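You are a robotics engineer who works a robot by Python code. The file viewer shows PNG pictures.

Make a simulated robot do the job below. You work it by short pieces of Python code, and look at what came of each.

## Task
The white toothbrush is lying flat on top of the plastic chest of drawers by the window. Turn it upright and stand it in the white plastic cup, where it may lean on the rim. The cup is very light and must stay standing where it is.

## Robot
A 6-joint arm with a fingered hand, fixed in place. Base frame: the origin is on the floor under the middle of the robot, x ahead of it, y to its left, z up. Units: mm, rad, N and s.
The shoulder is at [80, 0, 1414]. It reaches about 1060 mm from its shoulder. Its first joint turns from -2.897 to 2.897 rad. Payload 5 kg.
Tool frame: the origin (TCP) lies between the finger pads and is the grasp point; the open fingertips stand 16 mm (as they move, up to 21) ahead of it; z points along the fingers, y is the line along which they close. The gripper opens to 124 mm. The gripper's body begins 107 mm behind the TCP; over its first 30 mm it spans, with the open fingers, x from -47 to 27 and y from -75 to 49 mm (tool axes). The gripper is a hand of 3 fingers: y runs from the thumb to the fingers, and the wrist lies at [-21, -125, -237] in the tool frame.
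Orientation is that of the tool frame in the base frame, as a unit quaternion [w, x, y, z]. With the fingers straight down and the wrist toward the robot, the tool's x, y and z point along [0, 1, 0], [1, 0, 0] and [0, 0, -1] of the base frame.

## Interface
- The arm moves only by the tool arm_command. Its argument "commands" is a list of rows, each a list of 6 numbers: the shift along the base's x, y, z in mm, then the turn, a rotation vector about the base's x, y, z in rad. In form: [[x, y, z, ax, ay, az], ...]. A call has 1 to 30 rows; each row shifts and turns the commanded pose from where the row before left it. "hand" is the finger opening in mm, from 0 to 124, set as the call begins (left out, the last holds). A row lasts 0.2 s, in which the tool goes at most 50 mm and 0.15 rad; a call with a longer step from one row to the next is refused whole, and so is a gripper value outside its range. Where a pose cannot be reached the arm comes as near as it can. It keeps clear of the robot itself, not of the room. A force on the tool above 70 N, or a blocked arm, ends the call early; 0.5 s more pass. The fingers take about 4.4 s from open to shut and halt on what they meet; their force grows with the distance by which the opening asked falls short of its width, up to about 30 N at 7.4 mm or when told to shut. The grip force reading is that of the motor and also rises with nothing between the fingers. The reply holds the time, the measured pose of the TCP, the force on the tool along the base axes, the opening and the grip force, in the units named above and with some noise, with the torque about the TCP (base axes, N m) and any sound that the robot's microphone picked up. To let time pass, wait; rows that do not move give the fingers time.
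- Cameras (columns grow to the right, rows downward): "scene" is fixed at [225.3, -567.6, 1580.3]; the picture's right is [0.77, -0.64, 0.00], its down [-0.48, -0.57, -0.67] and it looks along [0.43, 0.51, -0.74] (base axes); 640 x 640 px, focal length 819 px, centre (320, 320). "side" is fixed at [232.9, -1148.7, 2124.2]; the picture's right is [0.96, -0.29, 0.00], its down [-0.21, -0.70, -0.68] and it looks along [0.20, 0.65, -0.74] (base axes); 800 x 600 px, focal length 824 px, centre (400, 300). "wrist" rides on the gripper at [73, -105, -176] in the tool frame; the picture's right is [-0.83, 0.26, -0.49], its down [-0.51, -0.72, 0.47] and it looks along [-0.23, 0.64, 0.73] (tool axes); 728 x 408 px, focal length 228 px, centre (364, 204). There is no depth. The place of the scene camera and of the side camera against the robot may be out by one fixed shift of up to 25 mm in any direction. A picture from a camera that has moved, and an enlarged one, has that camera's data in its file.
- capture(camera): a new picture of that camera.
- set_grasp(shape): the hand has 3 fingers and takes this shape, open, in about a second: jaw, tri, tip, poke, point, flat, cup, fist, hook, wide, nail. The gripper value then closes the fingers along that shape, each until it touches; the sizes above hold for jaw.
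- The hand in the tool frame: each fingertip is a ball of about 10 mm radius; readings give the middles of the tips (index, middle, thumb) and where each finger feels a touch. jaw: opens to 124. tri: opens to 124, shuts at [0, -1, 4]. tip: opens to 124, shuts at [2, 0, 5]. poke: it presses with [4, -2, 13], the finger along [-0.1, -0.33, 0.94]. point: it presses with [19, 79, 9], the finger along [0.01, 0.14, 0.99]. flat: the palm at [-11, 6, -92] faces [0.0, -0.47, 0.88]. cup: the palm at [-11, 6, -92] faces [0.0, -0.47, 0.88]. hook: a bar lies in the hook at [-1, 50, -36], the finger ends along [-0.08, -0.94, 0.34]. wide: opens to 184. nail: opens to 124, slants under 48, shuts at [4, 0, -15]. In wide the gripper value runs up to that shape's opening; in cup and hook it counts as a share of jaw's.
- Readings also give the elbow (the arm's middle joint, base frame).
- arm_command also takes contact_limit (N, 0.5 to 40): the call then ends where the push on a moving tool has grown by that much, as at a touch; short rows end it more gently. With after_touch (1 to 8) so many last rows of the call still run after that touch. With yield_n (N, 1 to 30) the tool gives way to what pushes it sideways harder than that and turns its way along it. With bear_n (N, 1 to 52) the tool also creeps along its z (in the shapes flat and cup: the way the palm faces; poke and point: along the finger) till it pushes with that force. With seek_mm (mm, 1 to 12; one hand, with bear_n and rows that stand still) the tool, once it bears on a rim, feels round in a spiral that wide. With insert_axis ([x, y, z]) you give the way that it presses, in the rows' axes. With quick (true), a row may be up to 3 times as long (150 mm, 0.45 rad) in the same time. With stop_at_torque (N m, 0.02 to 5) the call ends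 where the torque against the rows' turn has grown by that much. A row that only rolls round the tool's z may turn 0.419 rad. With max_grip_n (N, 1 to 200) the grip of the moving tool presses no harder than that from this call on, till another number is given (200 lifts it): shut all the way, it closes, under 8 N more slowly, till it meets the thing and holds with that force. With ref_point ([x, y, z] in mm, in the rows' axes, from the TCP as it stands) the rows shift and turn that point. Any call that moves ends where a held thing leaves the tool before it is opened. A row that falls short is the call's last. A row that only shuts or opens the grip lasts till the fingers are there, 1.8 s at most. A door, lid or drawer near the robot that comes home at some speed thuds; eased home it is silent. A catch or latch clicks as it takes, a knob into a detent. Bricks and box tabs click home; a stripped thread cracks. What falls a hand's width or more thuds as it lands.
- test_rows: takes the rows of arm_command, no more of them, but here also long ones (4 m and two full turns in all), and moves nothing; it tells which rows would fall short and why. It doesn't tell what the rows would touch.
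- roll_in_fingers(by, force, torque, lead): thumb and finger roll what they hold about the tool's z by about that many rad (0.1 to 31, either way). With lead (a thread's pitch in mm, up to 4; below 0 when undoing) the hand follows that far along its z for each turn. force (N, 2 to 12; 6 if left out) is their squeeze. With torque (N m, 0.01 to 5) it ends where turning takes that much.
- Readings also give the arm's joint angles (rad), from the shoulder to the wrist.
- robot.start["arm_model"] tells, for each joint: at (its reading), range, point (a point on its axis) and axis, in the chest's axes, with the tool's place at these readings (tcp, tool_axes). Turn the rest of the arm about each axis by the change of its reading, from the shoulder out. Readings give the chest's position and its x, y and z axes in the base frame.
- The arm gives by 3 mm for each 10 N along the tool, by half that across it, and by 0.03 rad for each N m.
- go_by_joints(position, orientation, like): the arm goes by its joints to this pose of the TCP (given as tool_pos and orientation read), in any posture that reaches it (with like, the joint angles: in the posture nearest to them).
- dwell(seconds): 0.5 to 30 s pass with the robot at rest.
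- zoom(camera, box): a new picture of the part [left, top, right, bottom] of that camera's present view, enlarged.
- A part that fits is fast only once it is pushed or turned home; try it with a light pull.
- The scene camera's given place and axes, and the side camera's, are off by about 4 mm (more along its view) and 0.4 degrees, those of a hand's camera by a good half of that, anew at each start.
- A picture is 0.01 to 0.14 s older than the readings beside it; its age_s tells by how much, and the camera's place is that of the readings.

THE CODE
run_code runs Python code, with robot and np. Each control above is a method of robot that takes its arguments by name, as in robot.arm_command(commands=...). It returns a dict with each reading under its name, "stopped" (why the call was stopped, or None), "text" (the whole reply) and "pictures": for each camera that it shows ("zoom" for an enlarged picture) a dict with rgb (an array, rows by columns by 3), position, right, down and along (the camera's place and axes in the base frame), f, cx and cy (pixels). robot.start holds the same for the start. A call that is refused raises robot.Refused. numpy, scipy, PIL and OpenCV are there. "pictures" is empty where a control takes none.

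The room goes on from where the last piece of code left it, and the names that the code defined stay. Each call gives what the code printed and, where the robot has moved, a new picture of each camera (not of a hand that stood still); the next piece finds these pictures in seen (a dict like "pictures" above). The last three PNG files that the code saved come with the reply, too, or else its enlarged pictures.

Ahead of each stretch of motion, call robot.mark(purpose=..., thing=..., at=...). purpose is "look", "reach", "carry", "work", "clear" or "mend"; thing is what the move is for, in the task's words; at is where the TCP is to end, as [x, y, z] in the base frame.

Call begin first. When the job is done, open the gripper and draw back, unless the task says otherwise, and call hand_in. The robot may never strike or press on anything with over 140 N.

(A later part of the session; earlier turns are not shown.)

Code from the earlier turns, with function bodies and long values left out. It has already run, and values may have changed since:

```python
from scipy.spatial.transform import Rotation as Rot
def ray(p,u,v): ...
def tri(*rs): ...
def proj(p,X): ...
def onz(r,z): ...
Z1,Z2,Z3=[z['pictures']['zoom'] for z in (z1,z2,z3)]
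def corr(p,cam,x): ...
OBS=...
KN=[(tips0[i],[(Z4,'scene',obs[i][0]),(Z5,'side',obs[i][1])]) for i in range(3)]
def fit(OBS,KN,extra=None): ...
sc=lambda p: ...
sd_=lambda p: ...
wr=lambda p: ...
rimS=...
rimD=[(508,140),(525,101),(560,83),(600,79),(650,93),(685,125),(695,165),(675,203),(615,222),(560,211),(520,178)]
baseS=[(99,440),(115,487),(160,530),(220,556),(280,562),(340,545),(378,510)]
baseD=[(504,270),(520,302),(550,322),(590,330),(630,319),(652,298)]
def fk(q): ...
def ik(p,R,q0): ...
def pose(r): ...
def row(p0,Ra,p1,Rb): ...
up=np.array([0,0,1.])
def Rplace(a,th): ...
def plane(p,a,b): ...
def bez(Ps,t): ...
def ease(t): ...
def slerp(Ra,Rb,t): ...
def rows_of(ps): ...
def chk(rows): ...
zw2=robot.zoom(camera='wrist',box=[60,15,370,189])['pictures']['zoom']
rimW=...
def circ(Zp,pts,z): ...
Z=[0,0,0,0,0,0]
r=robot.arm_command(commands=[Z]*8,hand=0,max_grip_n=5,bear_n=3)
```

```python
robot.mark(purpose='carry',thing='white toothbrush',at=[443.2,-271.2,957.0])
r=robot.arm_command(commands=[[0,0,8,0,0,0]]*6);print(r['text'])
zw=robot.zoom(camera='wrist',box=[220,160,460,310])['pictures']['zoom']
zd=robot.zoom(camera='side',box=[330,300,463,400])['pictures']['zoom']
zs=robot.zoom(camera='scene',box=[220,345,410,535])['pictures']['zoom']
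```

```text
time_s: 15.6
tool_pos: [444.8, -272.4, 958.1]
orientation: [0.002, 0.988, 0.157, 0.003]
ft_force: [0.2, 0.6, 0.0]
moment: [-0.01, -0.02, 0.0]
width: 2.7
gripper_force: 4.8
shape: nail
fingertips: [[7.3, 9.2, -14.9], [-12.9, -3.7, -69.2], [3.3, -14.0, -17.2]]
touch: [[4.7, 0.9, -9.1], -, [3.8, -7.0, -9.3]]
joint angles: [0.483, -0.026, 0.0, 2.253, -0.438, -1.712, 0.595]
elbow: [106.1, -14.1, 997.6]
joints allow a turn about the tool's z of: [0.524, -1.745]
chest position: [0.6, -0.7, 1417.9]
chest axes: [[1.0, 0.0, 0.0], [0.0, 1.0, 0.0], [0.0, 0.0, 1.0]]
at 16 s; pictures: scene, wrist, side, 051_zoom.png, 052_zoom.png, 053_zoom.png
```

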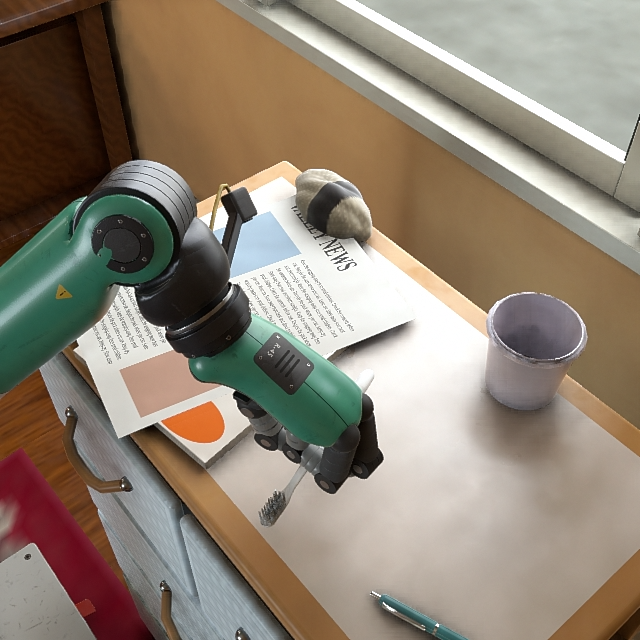

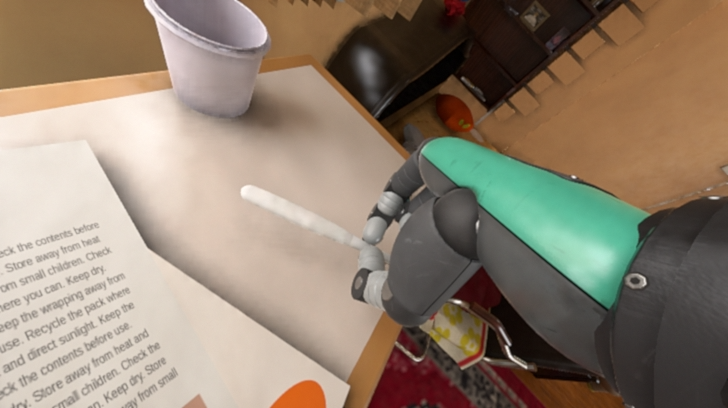

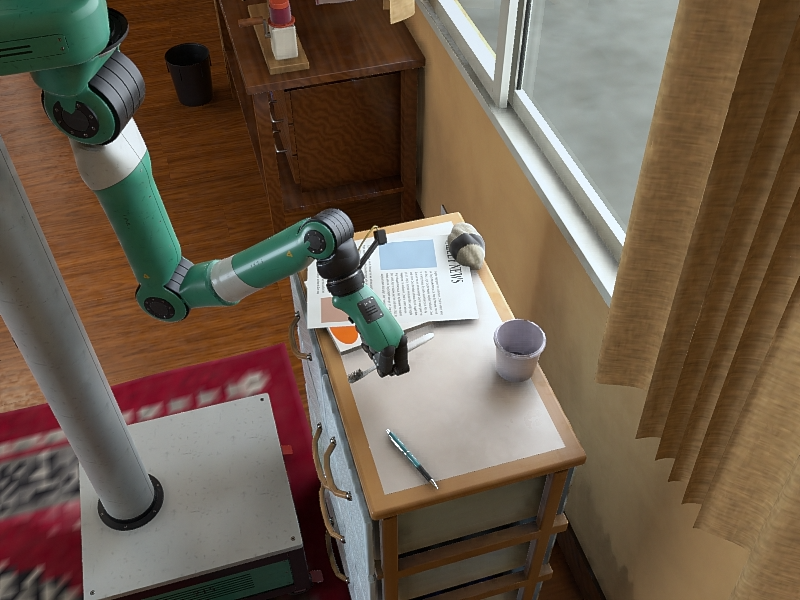

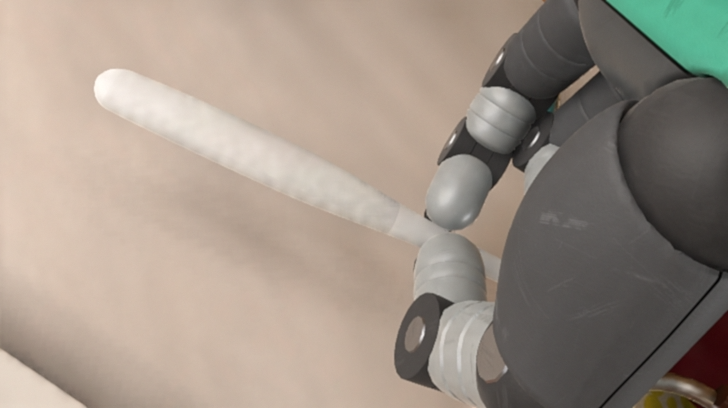

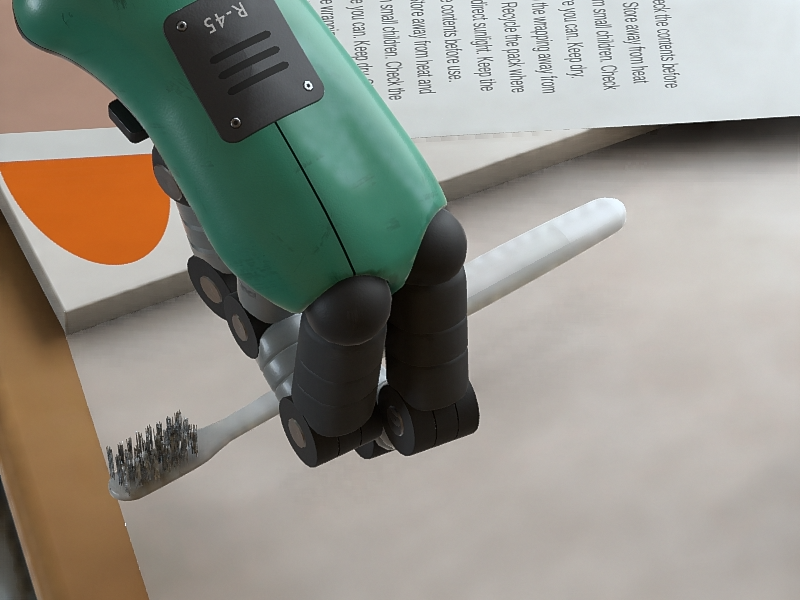

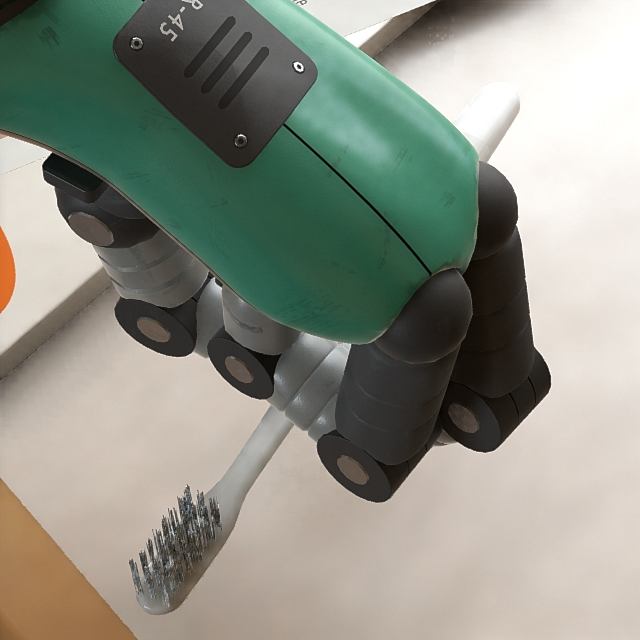

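```python
p,R=pose(r)
F,e=tri(ray(wr(zw),119,90),ray(sd_(zd),608,215),ray(sc(zs),501,100));print('foot',F,e,R.T@(F-p))
F2,e=tri(ray(sd_(zd),608,215),ray(sc(zs),501,100));print('foot',F2,e,R.T@(F2-p))
Nk,e=tri(ray(sd_(zd),232,427),ray(sc(zs),240,480));print('neck',Nk,e,R.T@(Nk-p),np.linalg.norm(F-Nk))
zw_old=zw
r=robot.dwell(seconds=1.0);print(r['text'])
zw=robot.zoom(camera='wrist',box=[220,160,460,310])['pictures']['zoom']
zw4=robot.zoom(camera='wrist',box=[315,210,436,278])['pictures']['zoom']
```

```text
foot [ 546.745 -231.262  965.311] [2.48, 0.83, 1.66] [109.713  -7.476  -6.667]
foot [ 547.122 -232.587  967.62 ] [0.25, 0.25] [109.672  -6.088  -8.969]
neck [ 414.736 -282.088  972.331] [0.09, 0.09] [-31.511  -0.039 -14.398] 141.6301956229339
time_s: 16.6
tool_pos: [444.8, -272.4, 957.8]
orientation: [0.001, 0.988, 0.157, 0.003]
ft_force: [0.6, 0.4, -0.7]
mean force: [0.05, -0.22, -0.12]
moment: [-0.05, 0.0, 0.0]
width: 2.8
gripper_force: 5.1
shape: nail
fingertips: [[7.3, 9.2, -14.9], [-12.9, -3.7, -69.2], [4.2, -12.9, -15.9]]
touch: [[6.2, 1.3, -8.6], -, [3.5, -6.8, -7.8]]
joint angles: [0.483, -0.026, 0.0, 2.251, -0.438, -1.712, 0.595]
elbow: [106.1, -14.1, 997.6]
chest position: [0.6, -0.7, 1417.9]
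chest axes: [[1.0, 0.0, 0.0], [0.0, 1.0, 0.0], [0.0, 0.0, 1.0]]
at 17 s; pictures: scene, wrist, side, 056_zoom.png, 057_zoom.png
```

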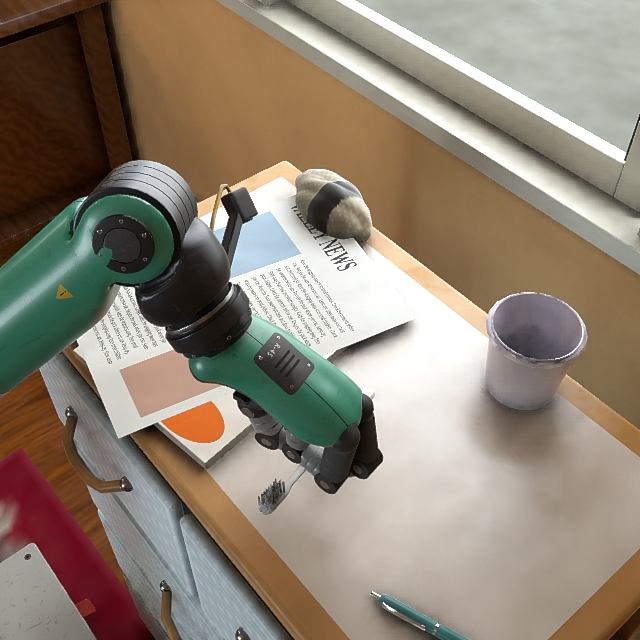

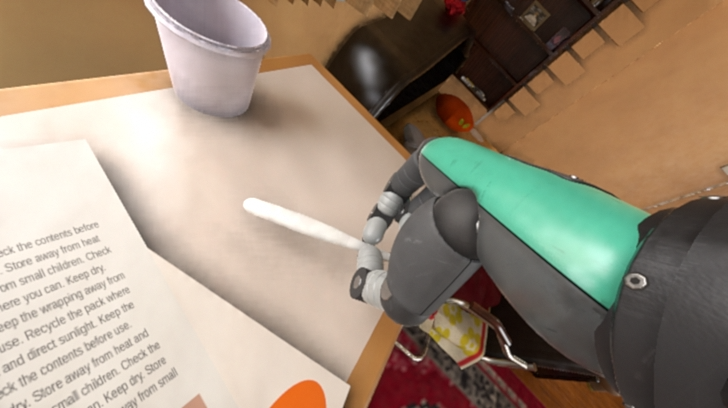

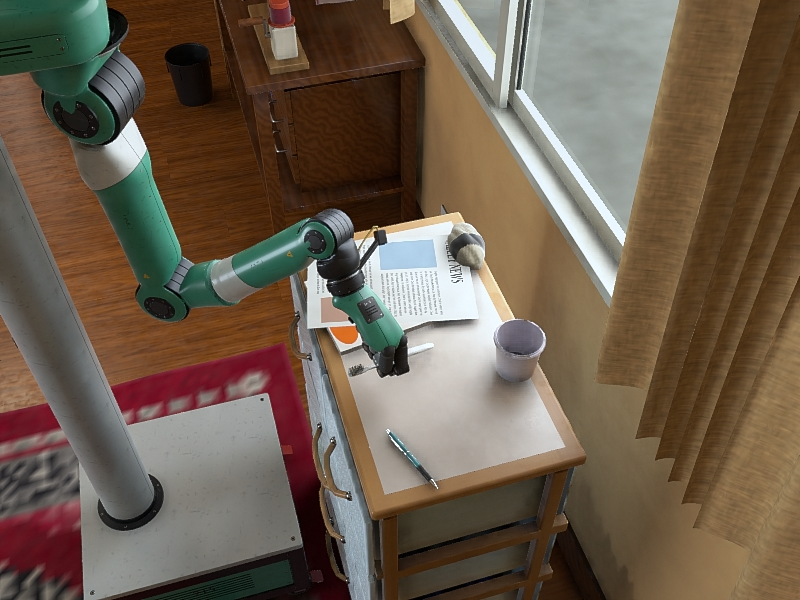

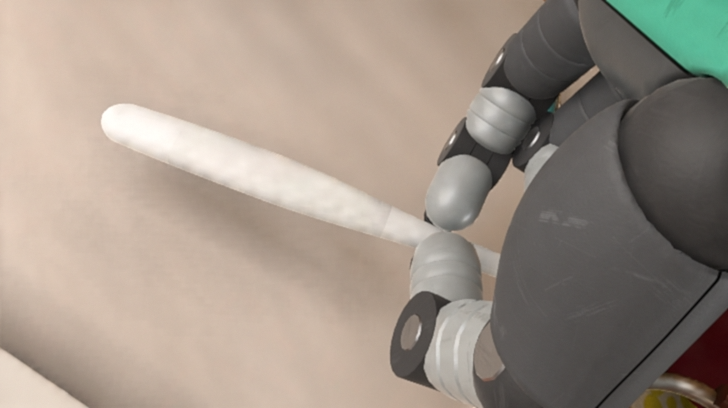

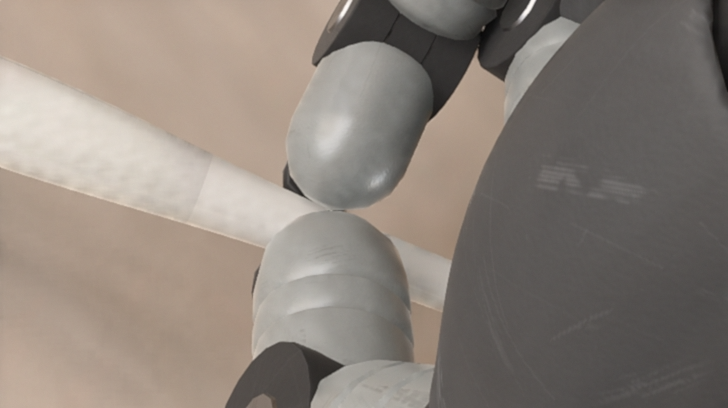

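```python
r=robot.dwell(seconds=1.5);print(r['text'])
zw=robot.zoom(camera='wrist',box=[220,160,460,310])['pictures']['zoom']
zd=robot.zoom(camera='side',box=[330,300,463,400])['pictures']['zoom']
zs=robot.zoom(camera='scene',box=[220,345,410,535])['pictures']['zoom']
```

```text
time_s: 18.1
tool_pos: [444.8, -272.4, 957.8]
orientation: [0.001, 0.988, 0.157, 0.003]
ft_force: [-0.6, -0.8, -0.1]
mean force: [0.03, -0.15, -0.05]
moment: [0.02, 0.01, -0.04]
width: 2.8
gripper_force: 4.9
shape: nail
fingertips: [[7.3, 9.2, -14.9], [-12.9, -3.7, -69.2], [4.2, -12.9, -15.9]]
touch: [[5.7, 2.1, -8.0], -, [3.2, -7.4, -8.2]]
joint angles: [0.483, -0.026, 0.0, 2.251, -0.438, -1.712, 0.595]
elbow: [106.1, -14.1, 997.6]
chest position: [0.6, -0.7, 1417.9]
chest axes: [[1.0, 0.0, 0.0], [0.0, 1.0, 0.0], [0.0, 0.0, 1.0]]
at 18 s; pictures: scene, wrist, side, 060_zoom.png, 061_zoom.png, 062_zoom.png
```

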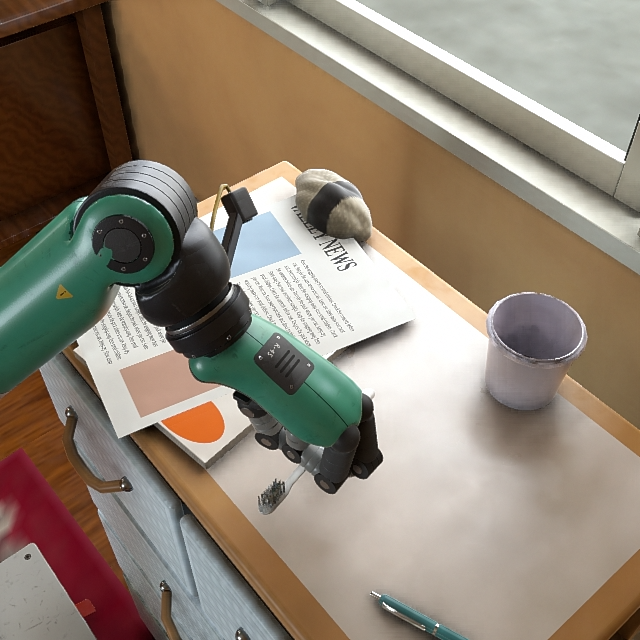

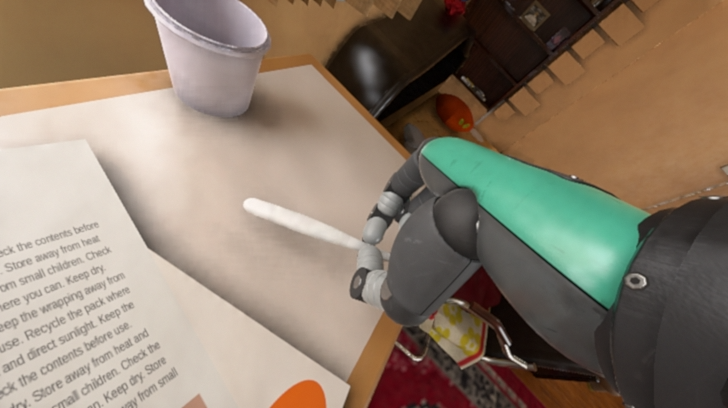

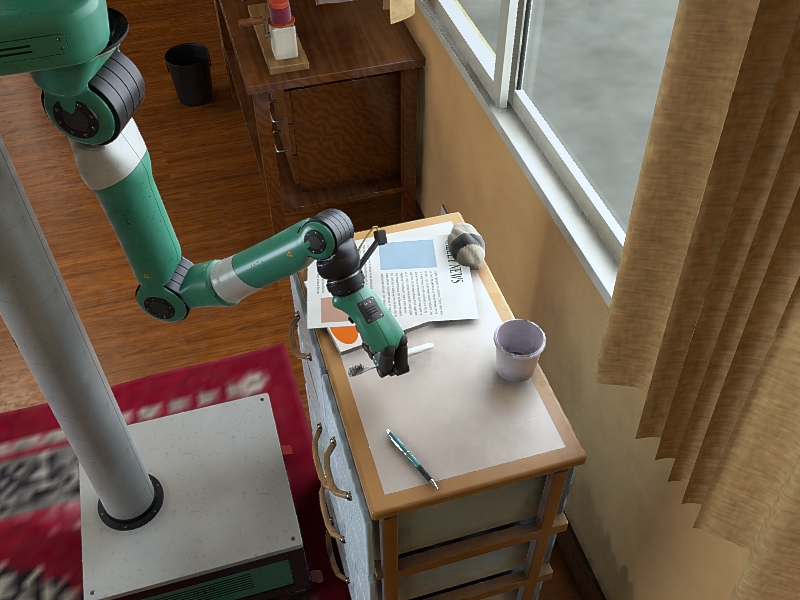

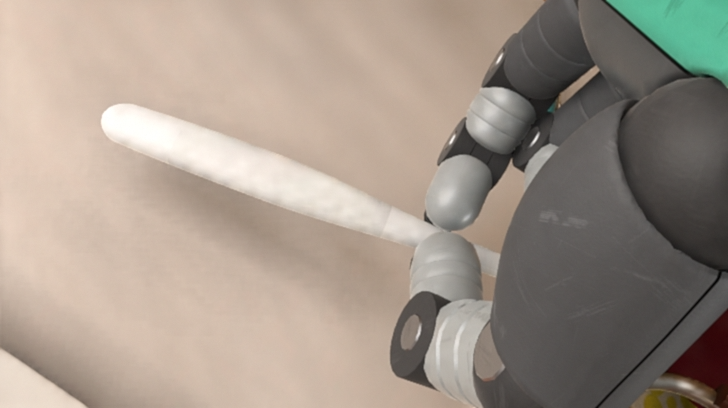

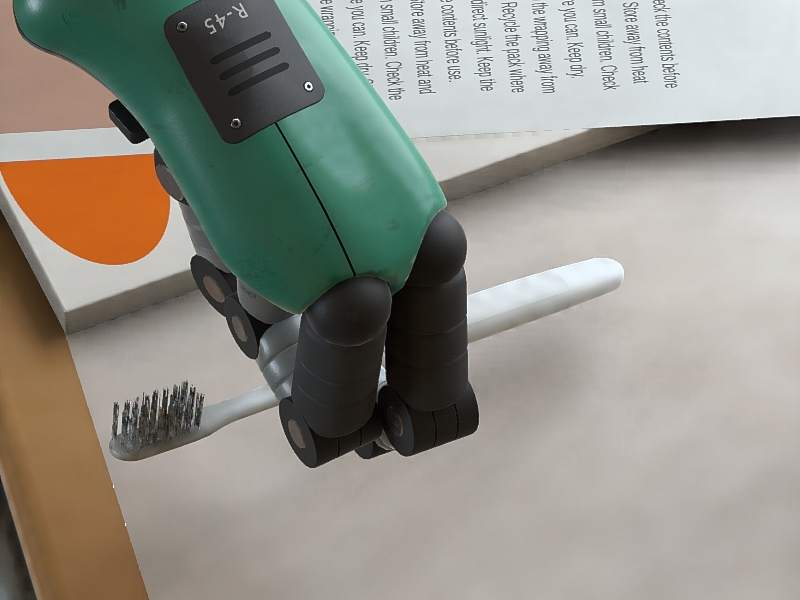

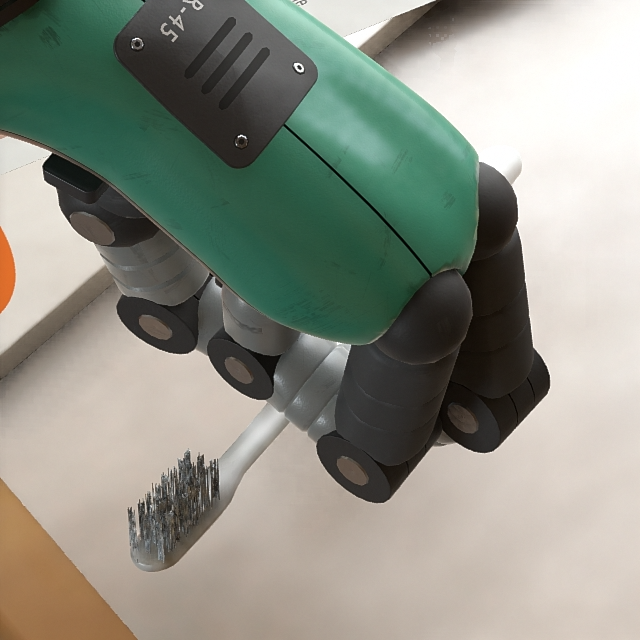

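```python
p,R=pose(r)
F,e=tri(ray(wr(zw),124,124),ray(sd_(zd),605,275),ray(sc(zs),503,163));print('foot',F,e,R.T@(F-p))
F2,e=tri(ray(sd_(zd),605,275),ray(sc(zs),503,163));print('foot',F2,e,R.T@(F2-p))
Nk,e=tri(ray(sd_(zd),235,409),ray(sc(zs),235,461));print('neck',Nk,e,R.T@(Nk-p),np.linalg.norm(F-Nk))
ft=R.T@(F-p);ax=R.T@(F2-Nk);ax/=np.linalg.norm(ax);print(ft,ax)
def Rbrush(ax):
    y=np.array([0,1,0.]);y-=ax*(y@ax);y/=np.linalg.norm(y);return np.array([ax,y,np.cross(ax,y)]).T
C=np.array([687.3,-309.2,918.]);ZR=1002
for a in (-130,-120,-110):
  for th in (12,24):
    R1=Rplace(a,th)@Rbrush(ax).T
    for fz in (925,ZR+32):
        p1=np.array([C[0],C[1],fz])-R1@ft;q,e=ik(p1,R1,r['joint angles']);pts=fk(q)[2]
        print(a,th,p1.round(),q,'el',pts[3].round(),'wr',pts[5].round(),'cam',(p1+R1@[73,-105,-176]).round(),round(np.degrees(Rot.from_matrix(R1@R.T).magnitude())))
```

```text
foot [ 545.139 -235.395  941.804] [2.32, 0.77, 1.57] [106.776  -4.126  16.583]
foot [ 545.332 -236.954  944.399] [0.17, 0.17] [106.491  -2.576  13.992]
neck [ 416.635 -277.952  974.651] [0.43, 0.43] [-28.404  -3.403 -17.02 ] 139.29568769050547
[106.776  -4.126  16.583] [0.975 0.006 0.224]
-130 12 [ 672. -335. 1029.] [ 0.154  0.608  0.     1.2   -1.198 -1.515 -0.005] el [ 346.  -41. 1101.] wr [ 709.  -97. 1149.] cam [ 713. -122. 1037.] 72
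-130 12 [ 672. -335. 1138.] [ 0.154  0.682  0.     1.373 -1.196 -1.606 -0.235] el [ 369.  -45. 1122.] wr [ 709.  -97. 1258.] cam [ 713. -122. 1146.] 72
-130 24 [ 658. -351. 1020.] [ 0.224  0.558  0.     1.372 -1.001 -1.513 -0.029] el [ 327.  -56. 1088.] wr [ 676. -136. 1181.] cam [ 696. -142. 1068.] 62
-130 24 [ 658. -351. 1129.] [ 0.224  0.659  0.     1.51  -1.003 -1.641 -0.23 ] el [ 358.  -63. 1115.] wr [ 676. -136. 1290.] cam [ 696. -142. 1177.] 62
-120 12 [ 676. -338. 1029.] [ 0.162  0.509  0.     1.367 -1.133 -1.38  -0.138] el [ 314.  -38. 1076.] wr [ 672.  -97. 1149.] cam [ 680. -120. 1037.] 76
-120 12 [ 676. -338. 1138.] [ 0.162  0.597  0.     1.528 -1.102 -1.489 -0.364] el [ 342.  -43. 1098.] wr [ 672.  -97. 1258.] cam [ 680. -120. 1146.] 76
-120 24 [ 666. -356. 1020.] [ 0.243  0.49   0.     1.488 -0.912 -1.393 -0.172] el [ 303.  -55. 1072.] wr [ 647. -140. 1181.] cam [ 667. -143. 1068.] 67
-120 24 [ 666. -356. 1129.] [ 0.243  0.599  0.     1.621 -0.892 -1.543 -0.363] el [ 339.  -64. 1099.] wr [ 647. -140. 1290.] cam [ 667. -143. 1177.] 67
-110 12 [ 682. -339. 1029.] [ 0.183  0.422  0.     1.507 -1.033 -1.241 -0.277] el [ 283.  -37. 1057.] wr [ 635. -103. 1149.] cam [ 648. -124. 1037.] 82
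-110 12 [ 682. -339. 1138.] [ 0.183  0.521  0.     1.663 -0.976 -1.378 -0.498] el [ 317.  -44. 1079.] wr [ 635. -103. 1258.] cam [ 648. -124. 1146.] 82
-110 24 [ 674. -359. 1020.] [ 0.272  0.43   0.     1.584 -0.792 -1.277 -0.326] el [ 281.  -56. 1059.] wr [ 618. -150. 1181.] cam [ 639. -150. 1068.] 73
-110 24 [ 674. -359. 1129.] [ 0.272  0.548  0.     1.715 -0.756 -1.455 -0.503] el [ 321.  -67. 1086.] wr [ 618. -150. 1290.] cam [ 639. -150. 1177.] 73
at 18 s; pictures: none, as the robot has not moved
```

```python
R1=Rplace(-120,20)@Rbrush(ax).T
F1=np.array([C[0],C[1],ZR+26])
ps=[]
for t in np.linspace(0,1,23):
    Rt=slerp(R,R1,ease(min(1,t*1.1)));Ft=bez([F,[565,-262,1030],[655,-295,1075],F1],ease(t));ps.append((Ft-Rt@ft,Rt))
def cupdist(X):
    return np.hypot(max(0,np.linalg.norm(X[:2]-C[:2])-47),max(0,X[2]-ZR))
print([round(min(cupdist(pp+Rt@(ft-ax*s)) for s in range(-6,185,5))) for pp,Rt in ps])
rows=rows_of(ps);chk(rows)
t=robot.test_rows(commands=rows+[[0,0,-105,0,0,0]])['text'];print(t)
assert 'every row' in t
robot.mark(purpose='carry',thing='white toothbrush',at=[float(v) for v in ps[-1][0]])
r=robot.arm_command(commands=rows);print(r['text'])
zw=robot.zoom(camera='wrist',box=[100,90,460,310])['pictures']['zoom']
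zd=robot.zoom(camera='side',box=[430,250,610,385])['pictures']['zoom']
zs=robot.zoom(camera='scene',box=[430,205,640,415])['pictures']['zoom']
```

```text
[109, 109, 107, 104, 100, 95, 88, 79, 69, 59, 51, 44, 40, 39, 40, 39, 37, 34, 31, 27, 23, 21, 20]
max step 24.50891049239851 0.09147165424667916
every row is in reach
fingertips at the last pose, as now bent (base frame): [[684.0, -340.0, 1023.0], [690.0, -303.0, 1069.0], [664.0, -329.0, 1026.0]]
time_s: 22.7
tool_pos: [668.0, -349.7, 1126.3]
orientation: [0.239, 0.759, 0.439, -0.418]
ft_force: [0.6, -0.2, 1.2]
moment: [-0.02, 0.04, -0.01]
width: 2.8
gripper_force: 4.7
shape: nail
fingertips: [[7.3, 9.2, -14.9], [-12.9, -3.7, -69.2], [4.2, -12.9, -15.9]]
touch: [[4.5, 1.6, -8.1], -, [2.5, -7.7, -8.0]]
joint angles: [0.213, 0.585, 0.0, 1.592, -0.972, -1.517, -0.356]
elbow: [334.2, -54.8, 1086.9]
joints allow a turn about the tool's z of: [1.571, -1.222]
chest position: [0.7, -0.7, 1417.9]
chest axes: [[1.0, 0.0, -0.0001], [0.0, 1.0, 0.0], [0.0001, 0.0, 1.0]]
at 23 s; pictures: scene, wrist, side, 066_zoom.png, 067_zoom.png, 068_zoom.png
```

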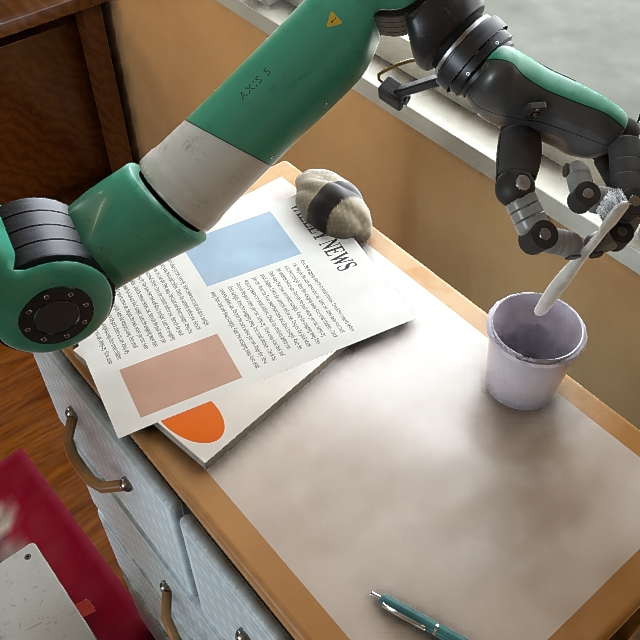

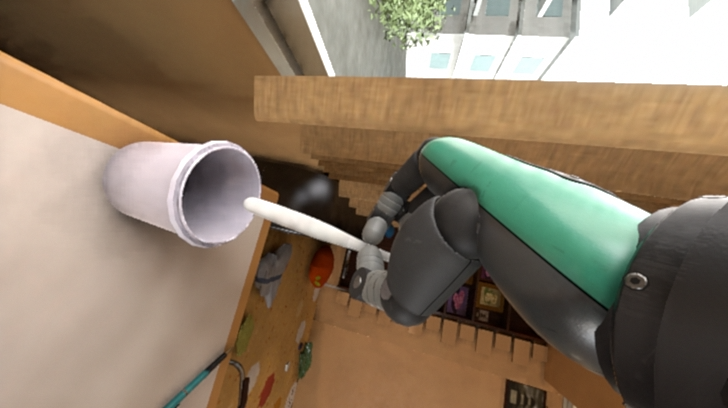

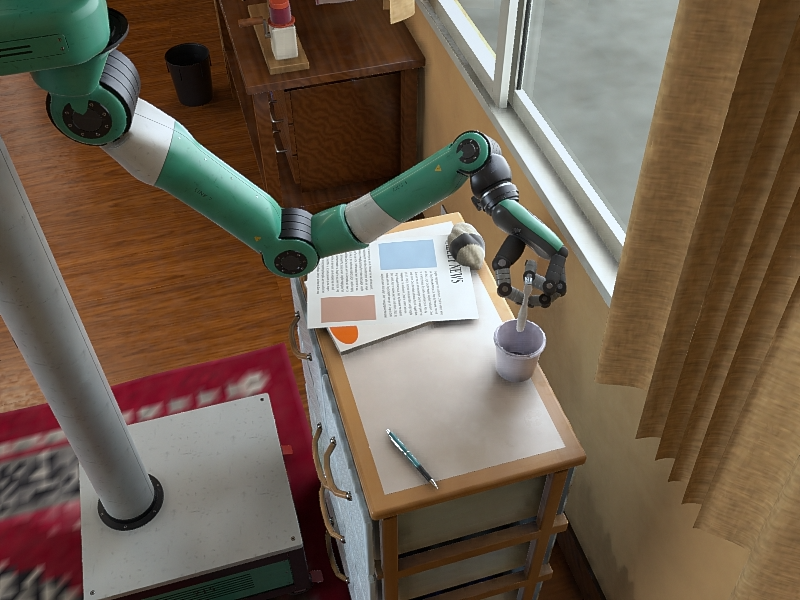

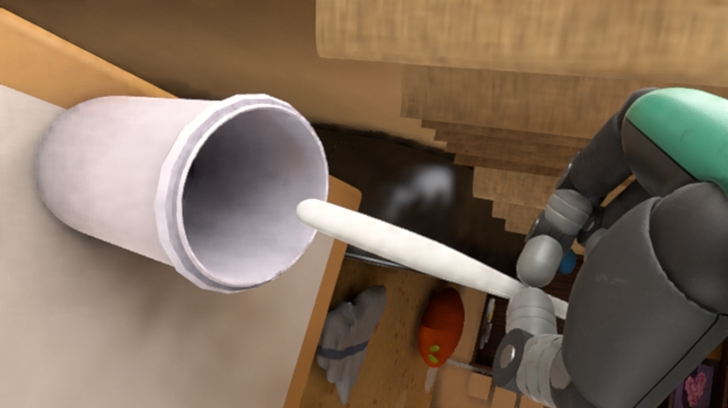

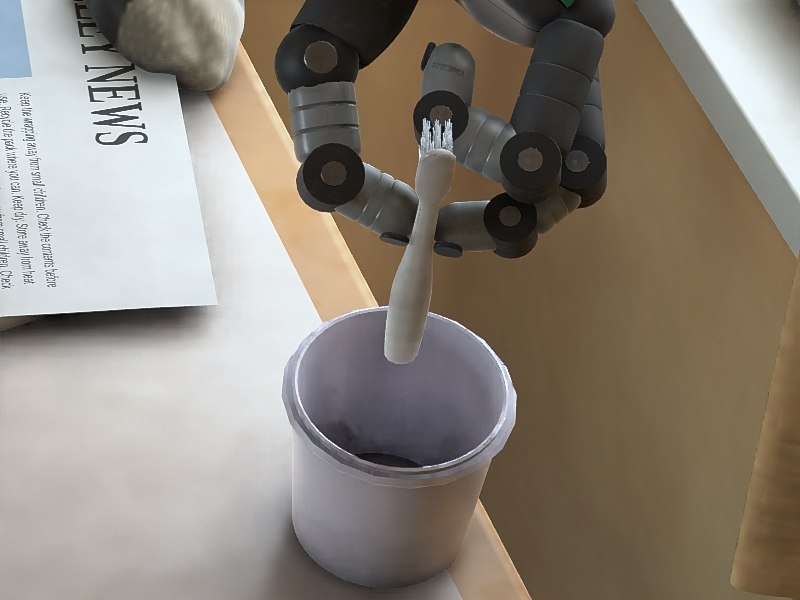

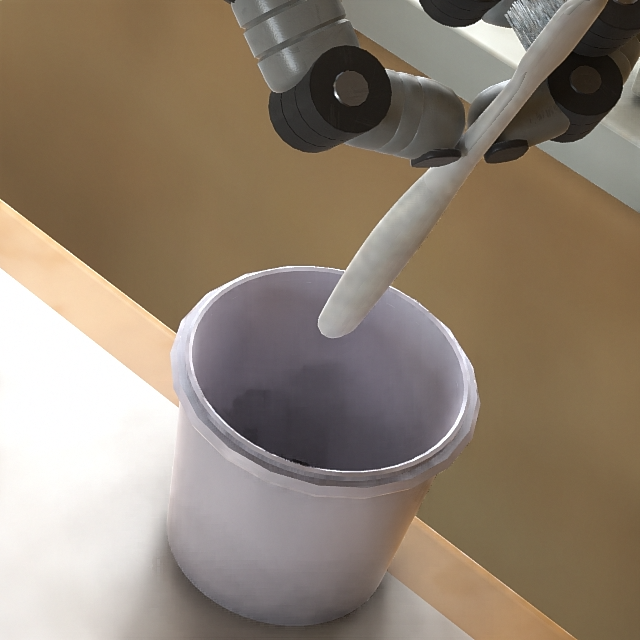

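```python
p,R=pose(r)
zw5=robot.zoom(camera='wrist',box=[95,130,325,259])['pictures']['zoom']
zs5=robot.zoom(camera='scene',box=[520,175,640,325])['pictures']['zoom']
zd5=robot.zoom(camera='side',box=[455,265,588,365])['pictures']['zoom']
```

```text
at 23 s; pictures: 070_zoom.png, 071_zoom.png, 072_zoom.png
```

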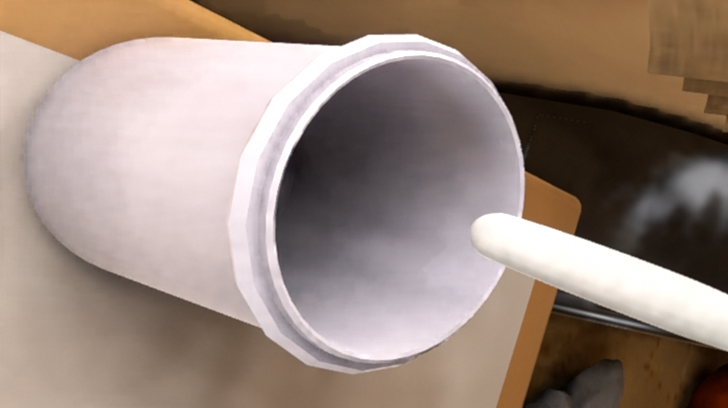

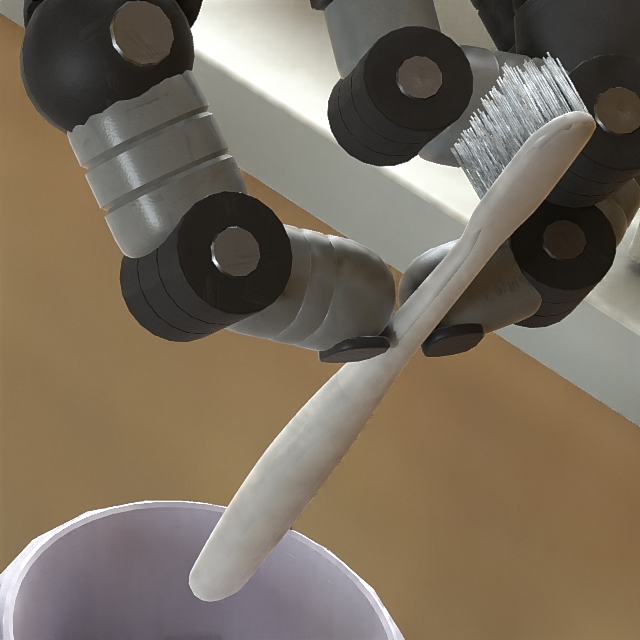

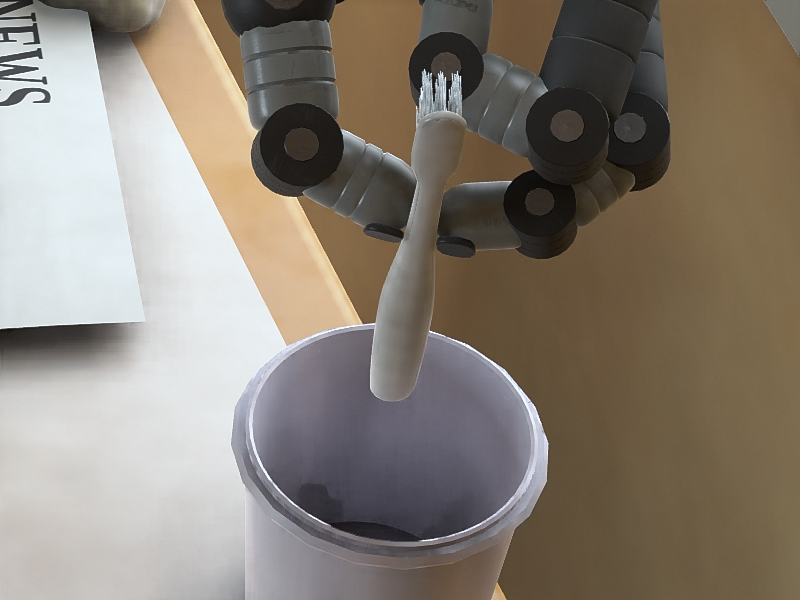

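```python
rimW2=[(271,215),(281,160),(310,105),(355,66),(410,53),(455,62),(495,98),(521,160),(497,283),(455,329),(400,359),(350,358),(305,333),(278,280)]
OBS['foot']=[(zw5,'wrist',(496,236)),(zs5,'scene',(217,575)),(zd5,'side',(393,383))]
OBS['head']=[(zs5,'scene',(572,128)),(zd5,'side',(441,122))]
OBS['pinch']=[(zs5,'scene',(403,338)),(zd5,'side',(422,229))]
def ex(x,pt):
    rr=[(pt['inner2'][2]-pt['inner'][2])/1,(pt['bookb'][2]-915.3)/1]
    z=x_rim[0]
    return rr
x_rim=[1001]
cal=fit(OBS,KN,ex)
for z in (998,1000,1002): print(z,circ(wr(zw5),rimW2,z),circ(wr(zw2),rimW,z),circ(sc(Z2),rimS,z),circ(sd_(Z3),rimD,z))
def T(nm): return tri(*[ray(corr(pp,c,cal),*q) for pp,c,q in OBS[nm]])
for nm in ('foot','pinch','head'):
    X,e=T(nm);print(nm,X,e,R.T@(X-p))
print(circ(sc(Z2),baseS,916),circ(sd_(Z3),baseD,916))
d=T('head')[0]-T('foot')[0];print(np.linalg.norm(d),np.degrees(np.arccos(d[2]/np.linalg.norm(d))),np.degrees(np.arctan2(d[1],d[0])))
d=T('pinch')[0]-T('foot')[0];print(np.linalg.norm(d),np.degrees(np.arccos(d[2]/np.linalg.norm(d))),np.degrees(np.arctan2(d[1],d[0])))
```

```text
cost 28.740480754625803 45
[-18.639  -1.235  -2.47   -1.104   1.052   1.977  -0.002  -0.     -0.002   0.636  -0.503  -3.537   0.001  -0.004  -0.002   0.769   0.428   2.102  -0.
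   0.001   0.001]
inner [704.897 104.727 916.232] [0.911 1.09  1.117]
blue1 [643.994  48.318 929.699] [0.887 1.112 1.687]
blue2 [626.539 -32.641 928.99 ] [0.824 0.942 1.55 ]
blue3 [531.209  73.039 925.318] [1.866 4.374 4.467]
blue4 [513.518  -7.    928.929] [1.679 3.63  4.092]
paper [ 660.279 -186.999  926.934] [0.82  0.66  1.406]
pink1 [483.55  -69.074 927.848] [1.487 2.815 3.546]
pink2 [ 469.855 -132.111  927.031] [1.379 2.363 3.263]
pink3 [379.768 -46.156 927.954] [1.533 4.308 5.17 ]
pink4 [ 366.104 -108.202  925.262] [1.406 3.48  4.593]
paper2 [ 337.714 -114.776  924.948] [1.39  3.732 4.952]
bookb [ 384.499 -190.481  915.799] [1.11  1.522 0.896]
pen [ 420.212 -378.749  922.507] [1.228 1.514 2.016]
clip [ 432.249 -428.872  926.135] [1.276 1.556 1.943]
inner2 [ 704.15  -495.109  916.365] [1.22  1.673 1.308]
foot [ 685.309 -309.586 1025.096] [0.893 1.049 0.801]
head [ 656.343 -363.892 1199.805] [1.211 1.45  1.298]
pinch [ 668.945 -340.752 1128.345] [1.141 1.335 1.245]
998 [ 688.577 -311.057   43.207] [ 690.094 -312.673   43.354] [ 690.607 -307.693   41.594] [ 689.253 -307.171   41.721]
1000 [ 688.346 -308.855   42.665] [ 688.04  -310.873   42.716] [ 688.93  -308.593   41.45 ] [ 688.41  -308.671   41.647]
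1002 [ 688.116 -306.652   42.122] [ 685.986 -309.072   42.078] [ 687.253 -309.493   41.306] [ 687.566 -310.171   41.573]
foot [ 685.321 -309.463 1024.994] [0.1, 0.23, 0.16] [108.846  -4.725  17.664]
pinch [ 668.983 -340.601 1128.619] [0.67, 0.67] [ 2.547 -3.714 -8.298]
head [ 656.269 -363.992 1199.757] [0.41, 0.41] [-71.764  -3.308 -24.016]
[ 688.314 -309.368   36.551] [ 687.197 -309.695   35.661]
185.3626471591908 19.470310136518563 -118.04753600153775
109.42849929064339 18.744184809039492 -117.68496489668014
at 23 s; pictures: none, as the robot has not moved
```

```python
C=np.array([688.2,-309.3,916.]);ZR=1000.5
F=T('foot')[0];ft=R.T@(F-p);ax=R.T@(F-T('head')[0]);ax/=np.linalg.norm(ax)
h=np.array([np.cos(np.radians(-118)),np.sin(np.radians(-118)),0]);k=np.cross(up,h)
R2=Rot.from_rotvec(k*np.radians(24.3-19.3)).as_matrix()@R
print(-R2@ax)
F2=C-2*h;F2[2]=933
ps=[]
for t in np.linspace(0,1,14):
    Rt=slerp(R,R2,ease(t));Ft=F+(F2-F)*ease(t);ps.append((Ft-Rt@ft,Rt))
rows=rows_of(ps);chk(rows)
t=robot.test_rows(commands=rows)['text'];print(t)
assert 'every row' in t
robot.mark(purpose='carry',thing='white toothbrush',at=[float(v) for v in ps[-1][0]-[0,0,8]])
r=robot.arm_command(commands=rows);print(r['text']);print(ps[-1][0])
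zw6=robot.zoom(camera='wrist',box=[160,130,440,287])['pictures']['zoom']
zs6=robot.zoom(camera='scene',box=[465,255,625,415])['pictures']['zoom']
zd6=robot.zoom(camera='side',box=[450,290,583,390])['pictures']['zoom']
```

```text
[-0.195 -0.366  0.91 ]
max step 11.096158451628428 0.010049346853768024
every row is in reach
fingertips at the last pose, as now bent (base frame): [[684.0, -346.0, 1033.0], [688.0, -313.0, 1082.0], [664.0, -335.0, 1036.0]]
time_s: 25.6
tool_pos: [668.2, -355.0, 1030.6]
orientation: [0.218, 0.776, 0.45, -0.385]
ft_force: [0.0, 0.3, 0.1]
moment: [0.02, 0.0, 0.04]
width: 2.8
gripper_force: 4.6
shape: nail
fingertips: [[7.3, 9.2, -14.9], [-12.9, -3.7, -69.2], [4.2, -12.9, -15.9]]
touch: [[4.6, 3.2, -8.2], -, [3.2, -7.8, -7.5]]
joint angles: [0.244, 0.504, 0.0, 1.497, -0.901, -1.41, -0.188]
elbow: [305.6, -54.6, 1068.1]
joints allow a turn about the tool's z of: [1.396, -1.92]
chest position: [0.7, -0.8, 1417.9]
chest axes: [[1.0, 0.0, -0.0001], [0.0, 1.0, 0.0], [0.0001, 0.0, 1.0]]
[ 667.751 -355.42  1030.115]
at 26 s; pictures: scene, wrist, side, 075_zoom.png, 076_zoom.png, 077_zoom.png
```

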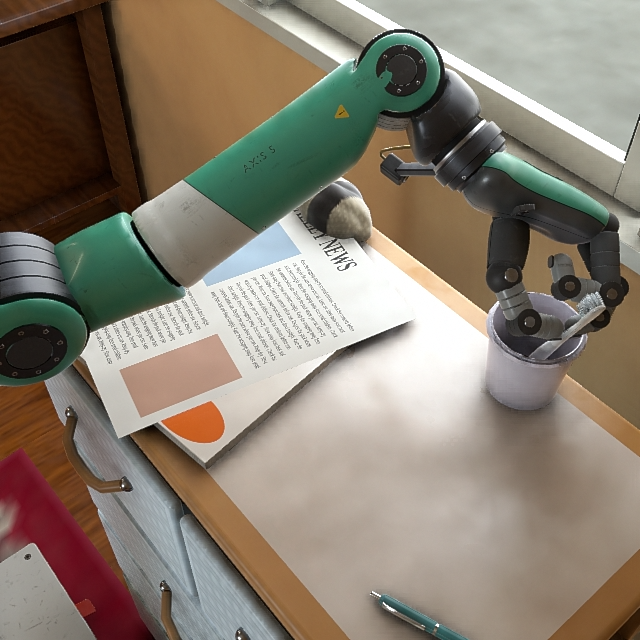

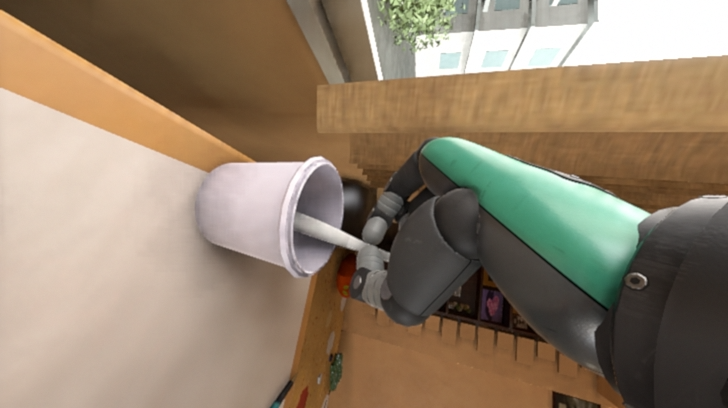

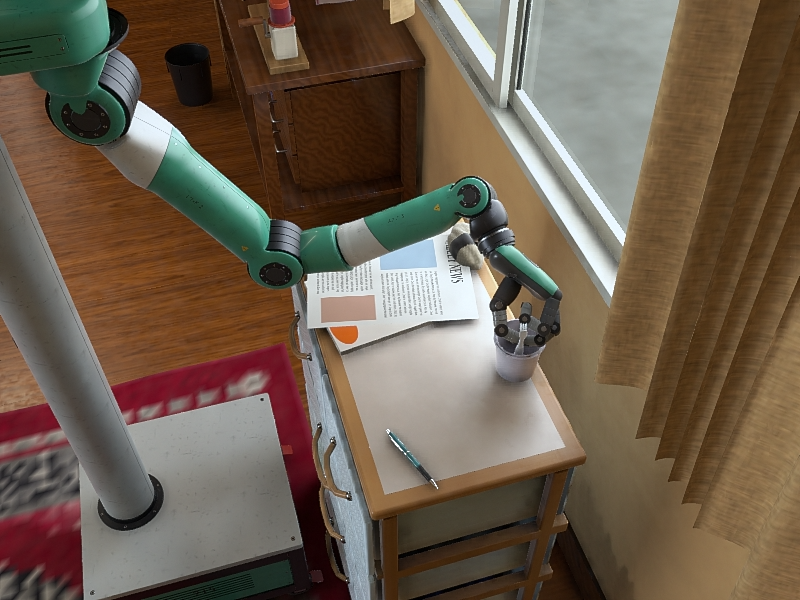

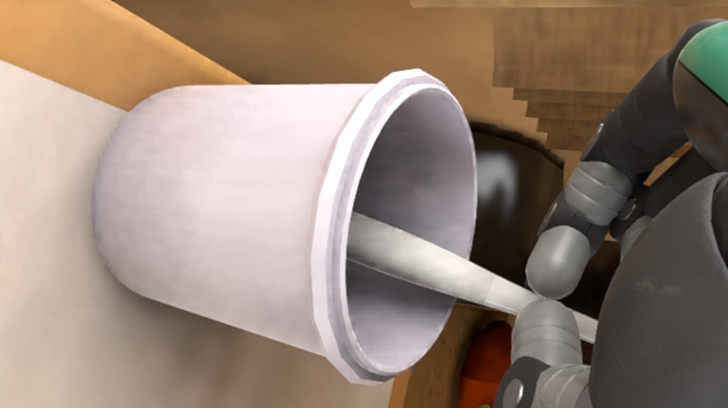

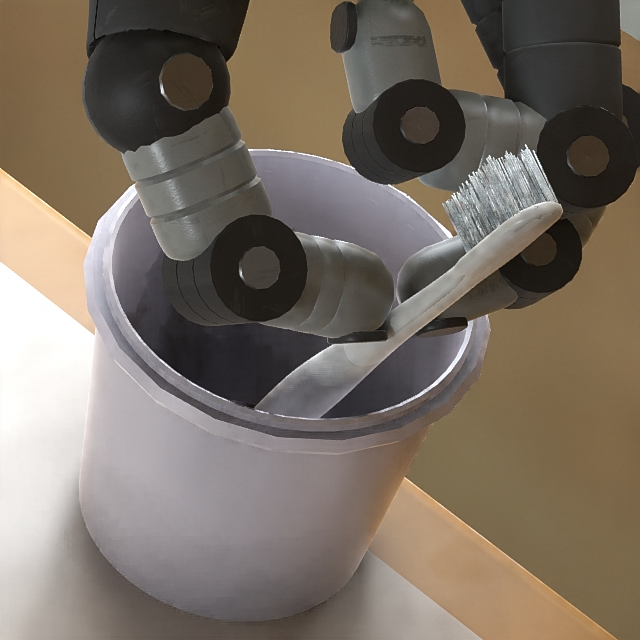

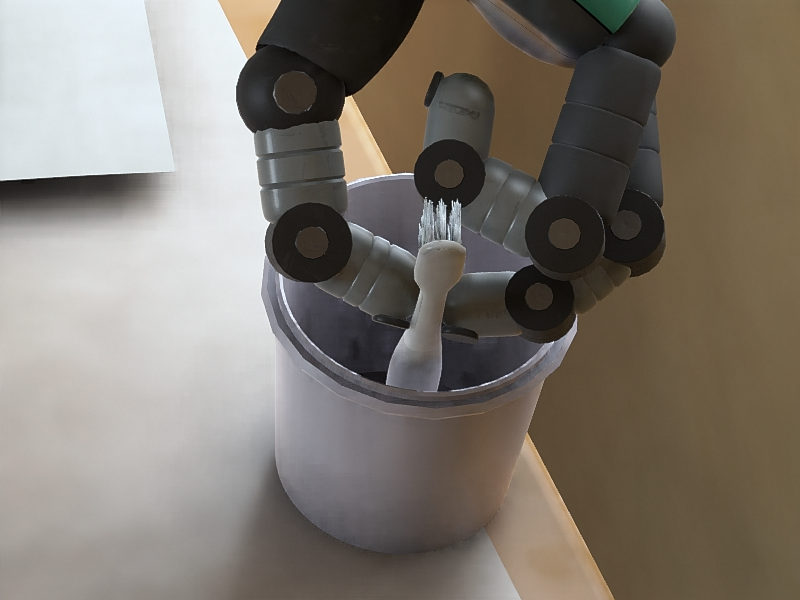

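```python
p,R=pose(r)
Fn=p+R@ft;dn=-R@ax;X=Fn+dn*(ZR-Fn[2])/dn[2];print('foot',Fn,'radial at rim',np.linalg.norm(X[:2]-C[:2]))
print('head',tri(ray(sc(zs6),541,216),ray(sd_(zd6),441,250)),Fn+dn*185.4)
robot.mark(purpose='carry',thing='white toothbrush',at=[float(v) for v in p-[0,0,9]])
r=robot.arm_command(commands=[[0,0,-1.5,0,0,0]]*3+[[0,0,-0.6,0,0,0]]*10,contact_limit=0.8);print(r['text'],r['stopped'])
zw6=robot.zoom(camera='wrist',box=[160,130,440,287])['pictures']['zoom']
zs6=robot.zoom(camera='scene',box=[465,255,625,415])['pictures']['zoom']
zd6=robot.zoom(camera='side',box=[450,290,583,390])['pictures']['zoom']
```

```text
foot [ 689.551 -307.006  933.53 ] radial at rim 27.88348293111542
head (array([ 654.708, -375.272, 1102.098]), [0.3, 0.3]) [ 653.516 -374.977 1102.215]
time_s: 28.1
tool_pos: [667.6, -355.1, 1022.1]
orientation: [0.218, 0.776, 0.45, -0.385]
ft_force: [0.2, 0.4, -0.8]
moment: [0.01, 0.03, -0.03]
width: 2.8
gripper_force: 4.8
shape: nail
fingertips: [[7.3, 9.2, -14.9], [-12.9, -3.7, -69.2], [4.2, -12.9, -15.9]]
touch: [[4.1, 2.0, -8.3], -, [2.9, -7.6, -8.6]]
joint angles: [0.244, 0.497, 0.0, 1.489, -0.902, -1.401, -0.176]
elbow: [306.2, -54.4, 1067.6]
joints allow a turn about the tool's z of: [1.396, -1.92]
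chest position: [0.6, -0.7, 1417.9]
chest axes: [[1.0, 0.0, 0.0], [0.0, 1.0, 0.0], [0.0, 0.0, 1.0]]
stopped in row 10: the force on the tool changed by as much as was asked; the commanded pose now lies on the row's line, as far along as the tool got stopped in row 10: the force on the tool changed by as much as was asked; the commanded pose now lies on the row's line, as far along as the tool got
at 28 s; pictures: scene, wrist, side, 080_zoom.png, 081_zoom.png, 082_zoom.png
```

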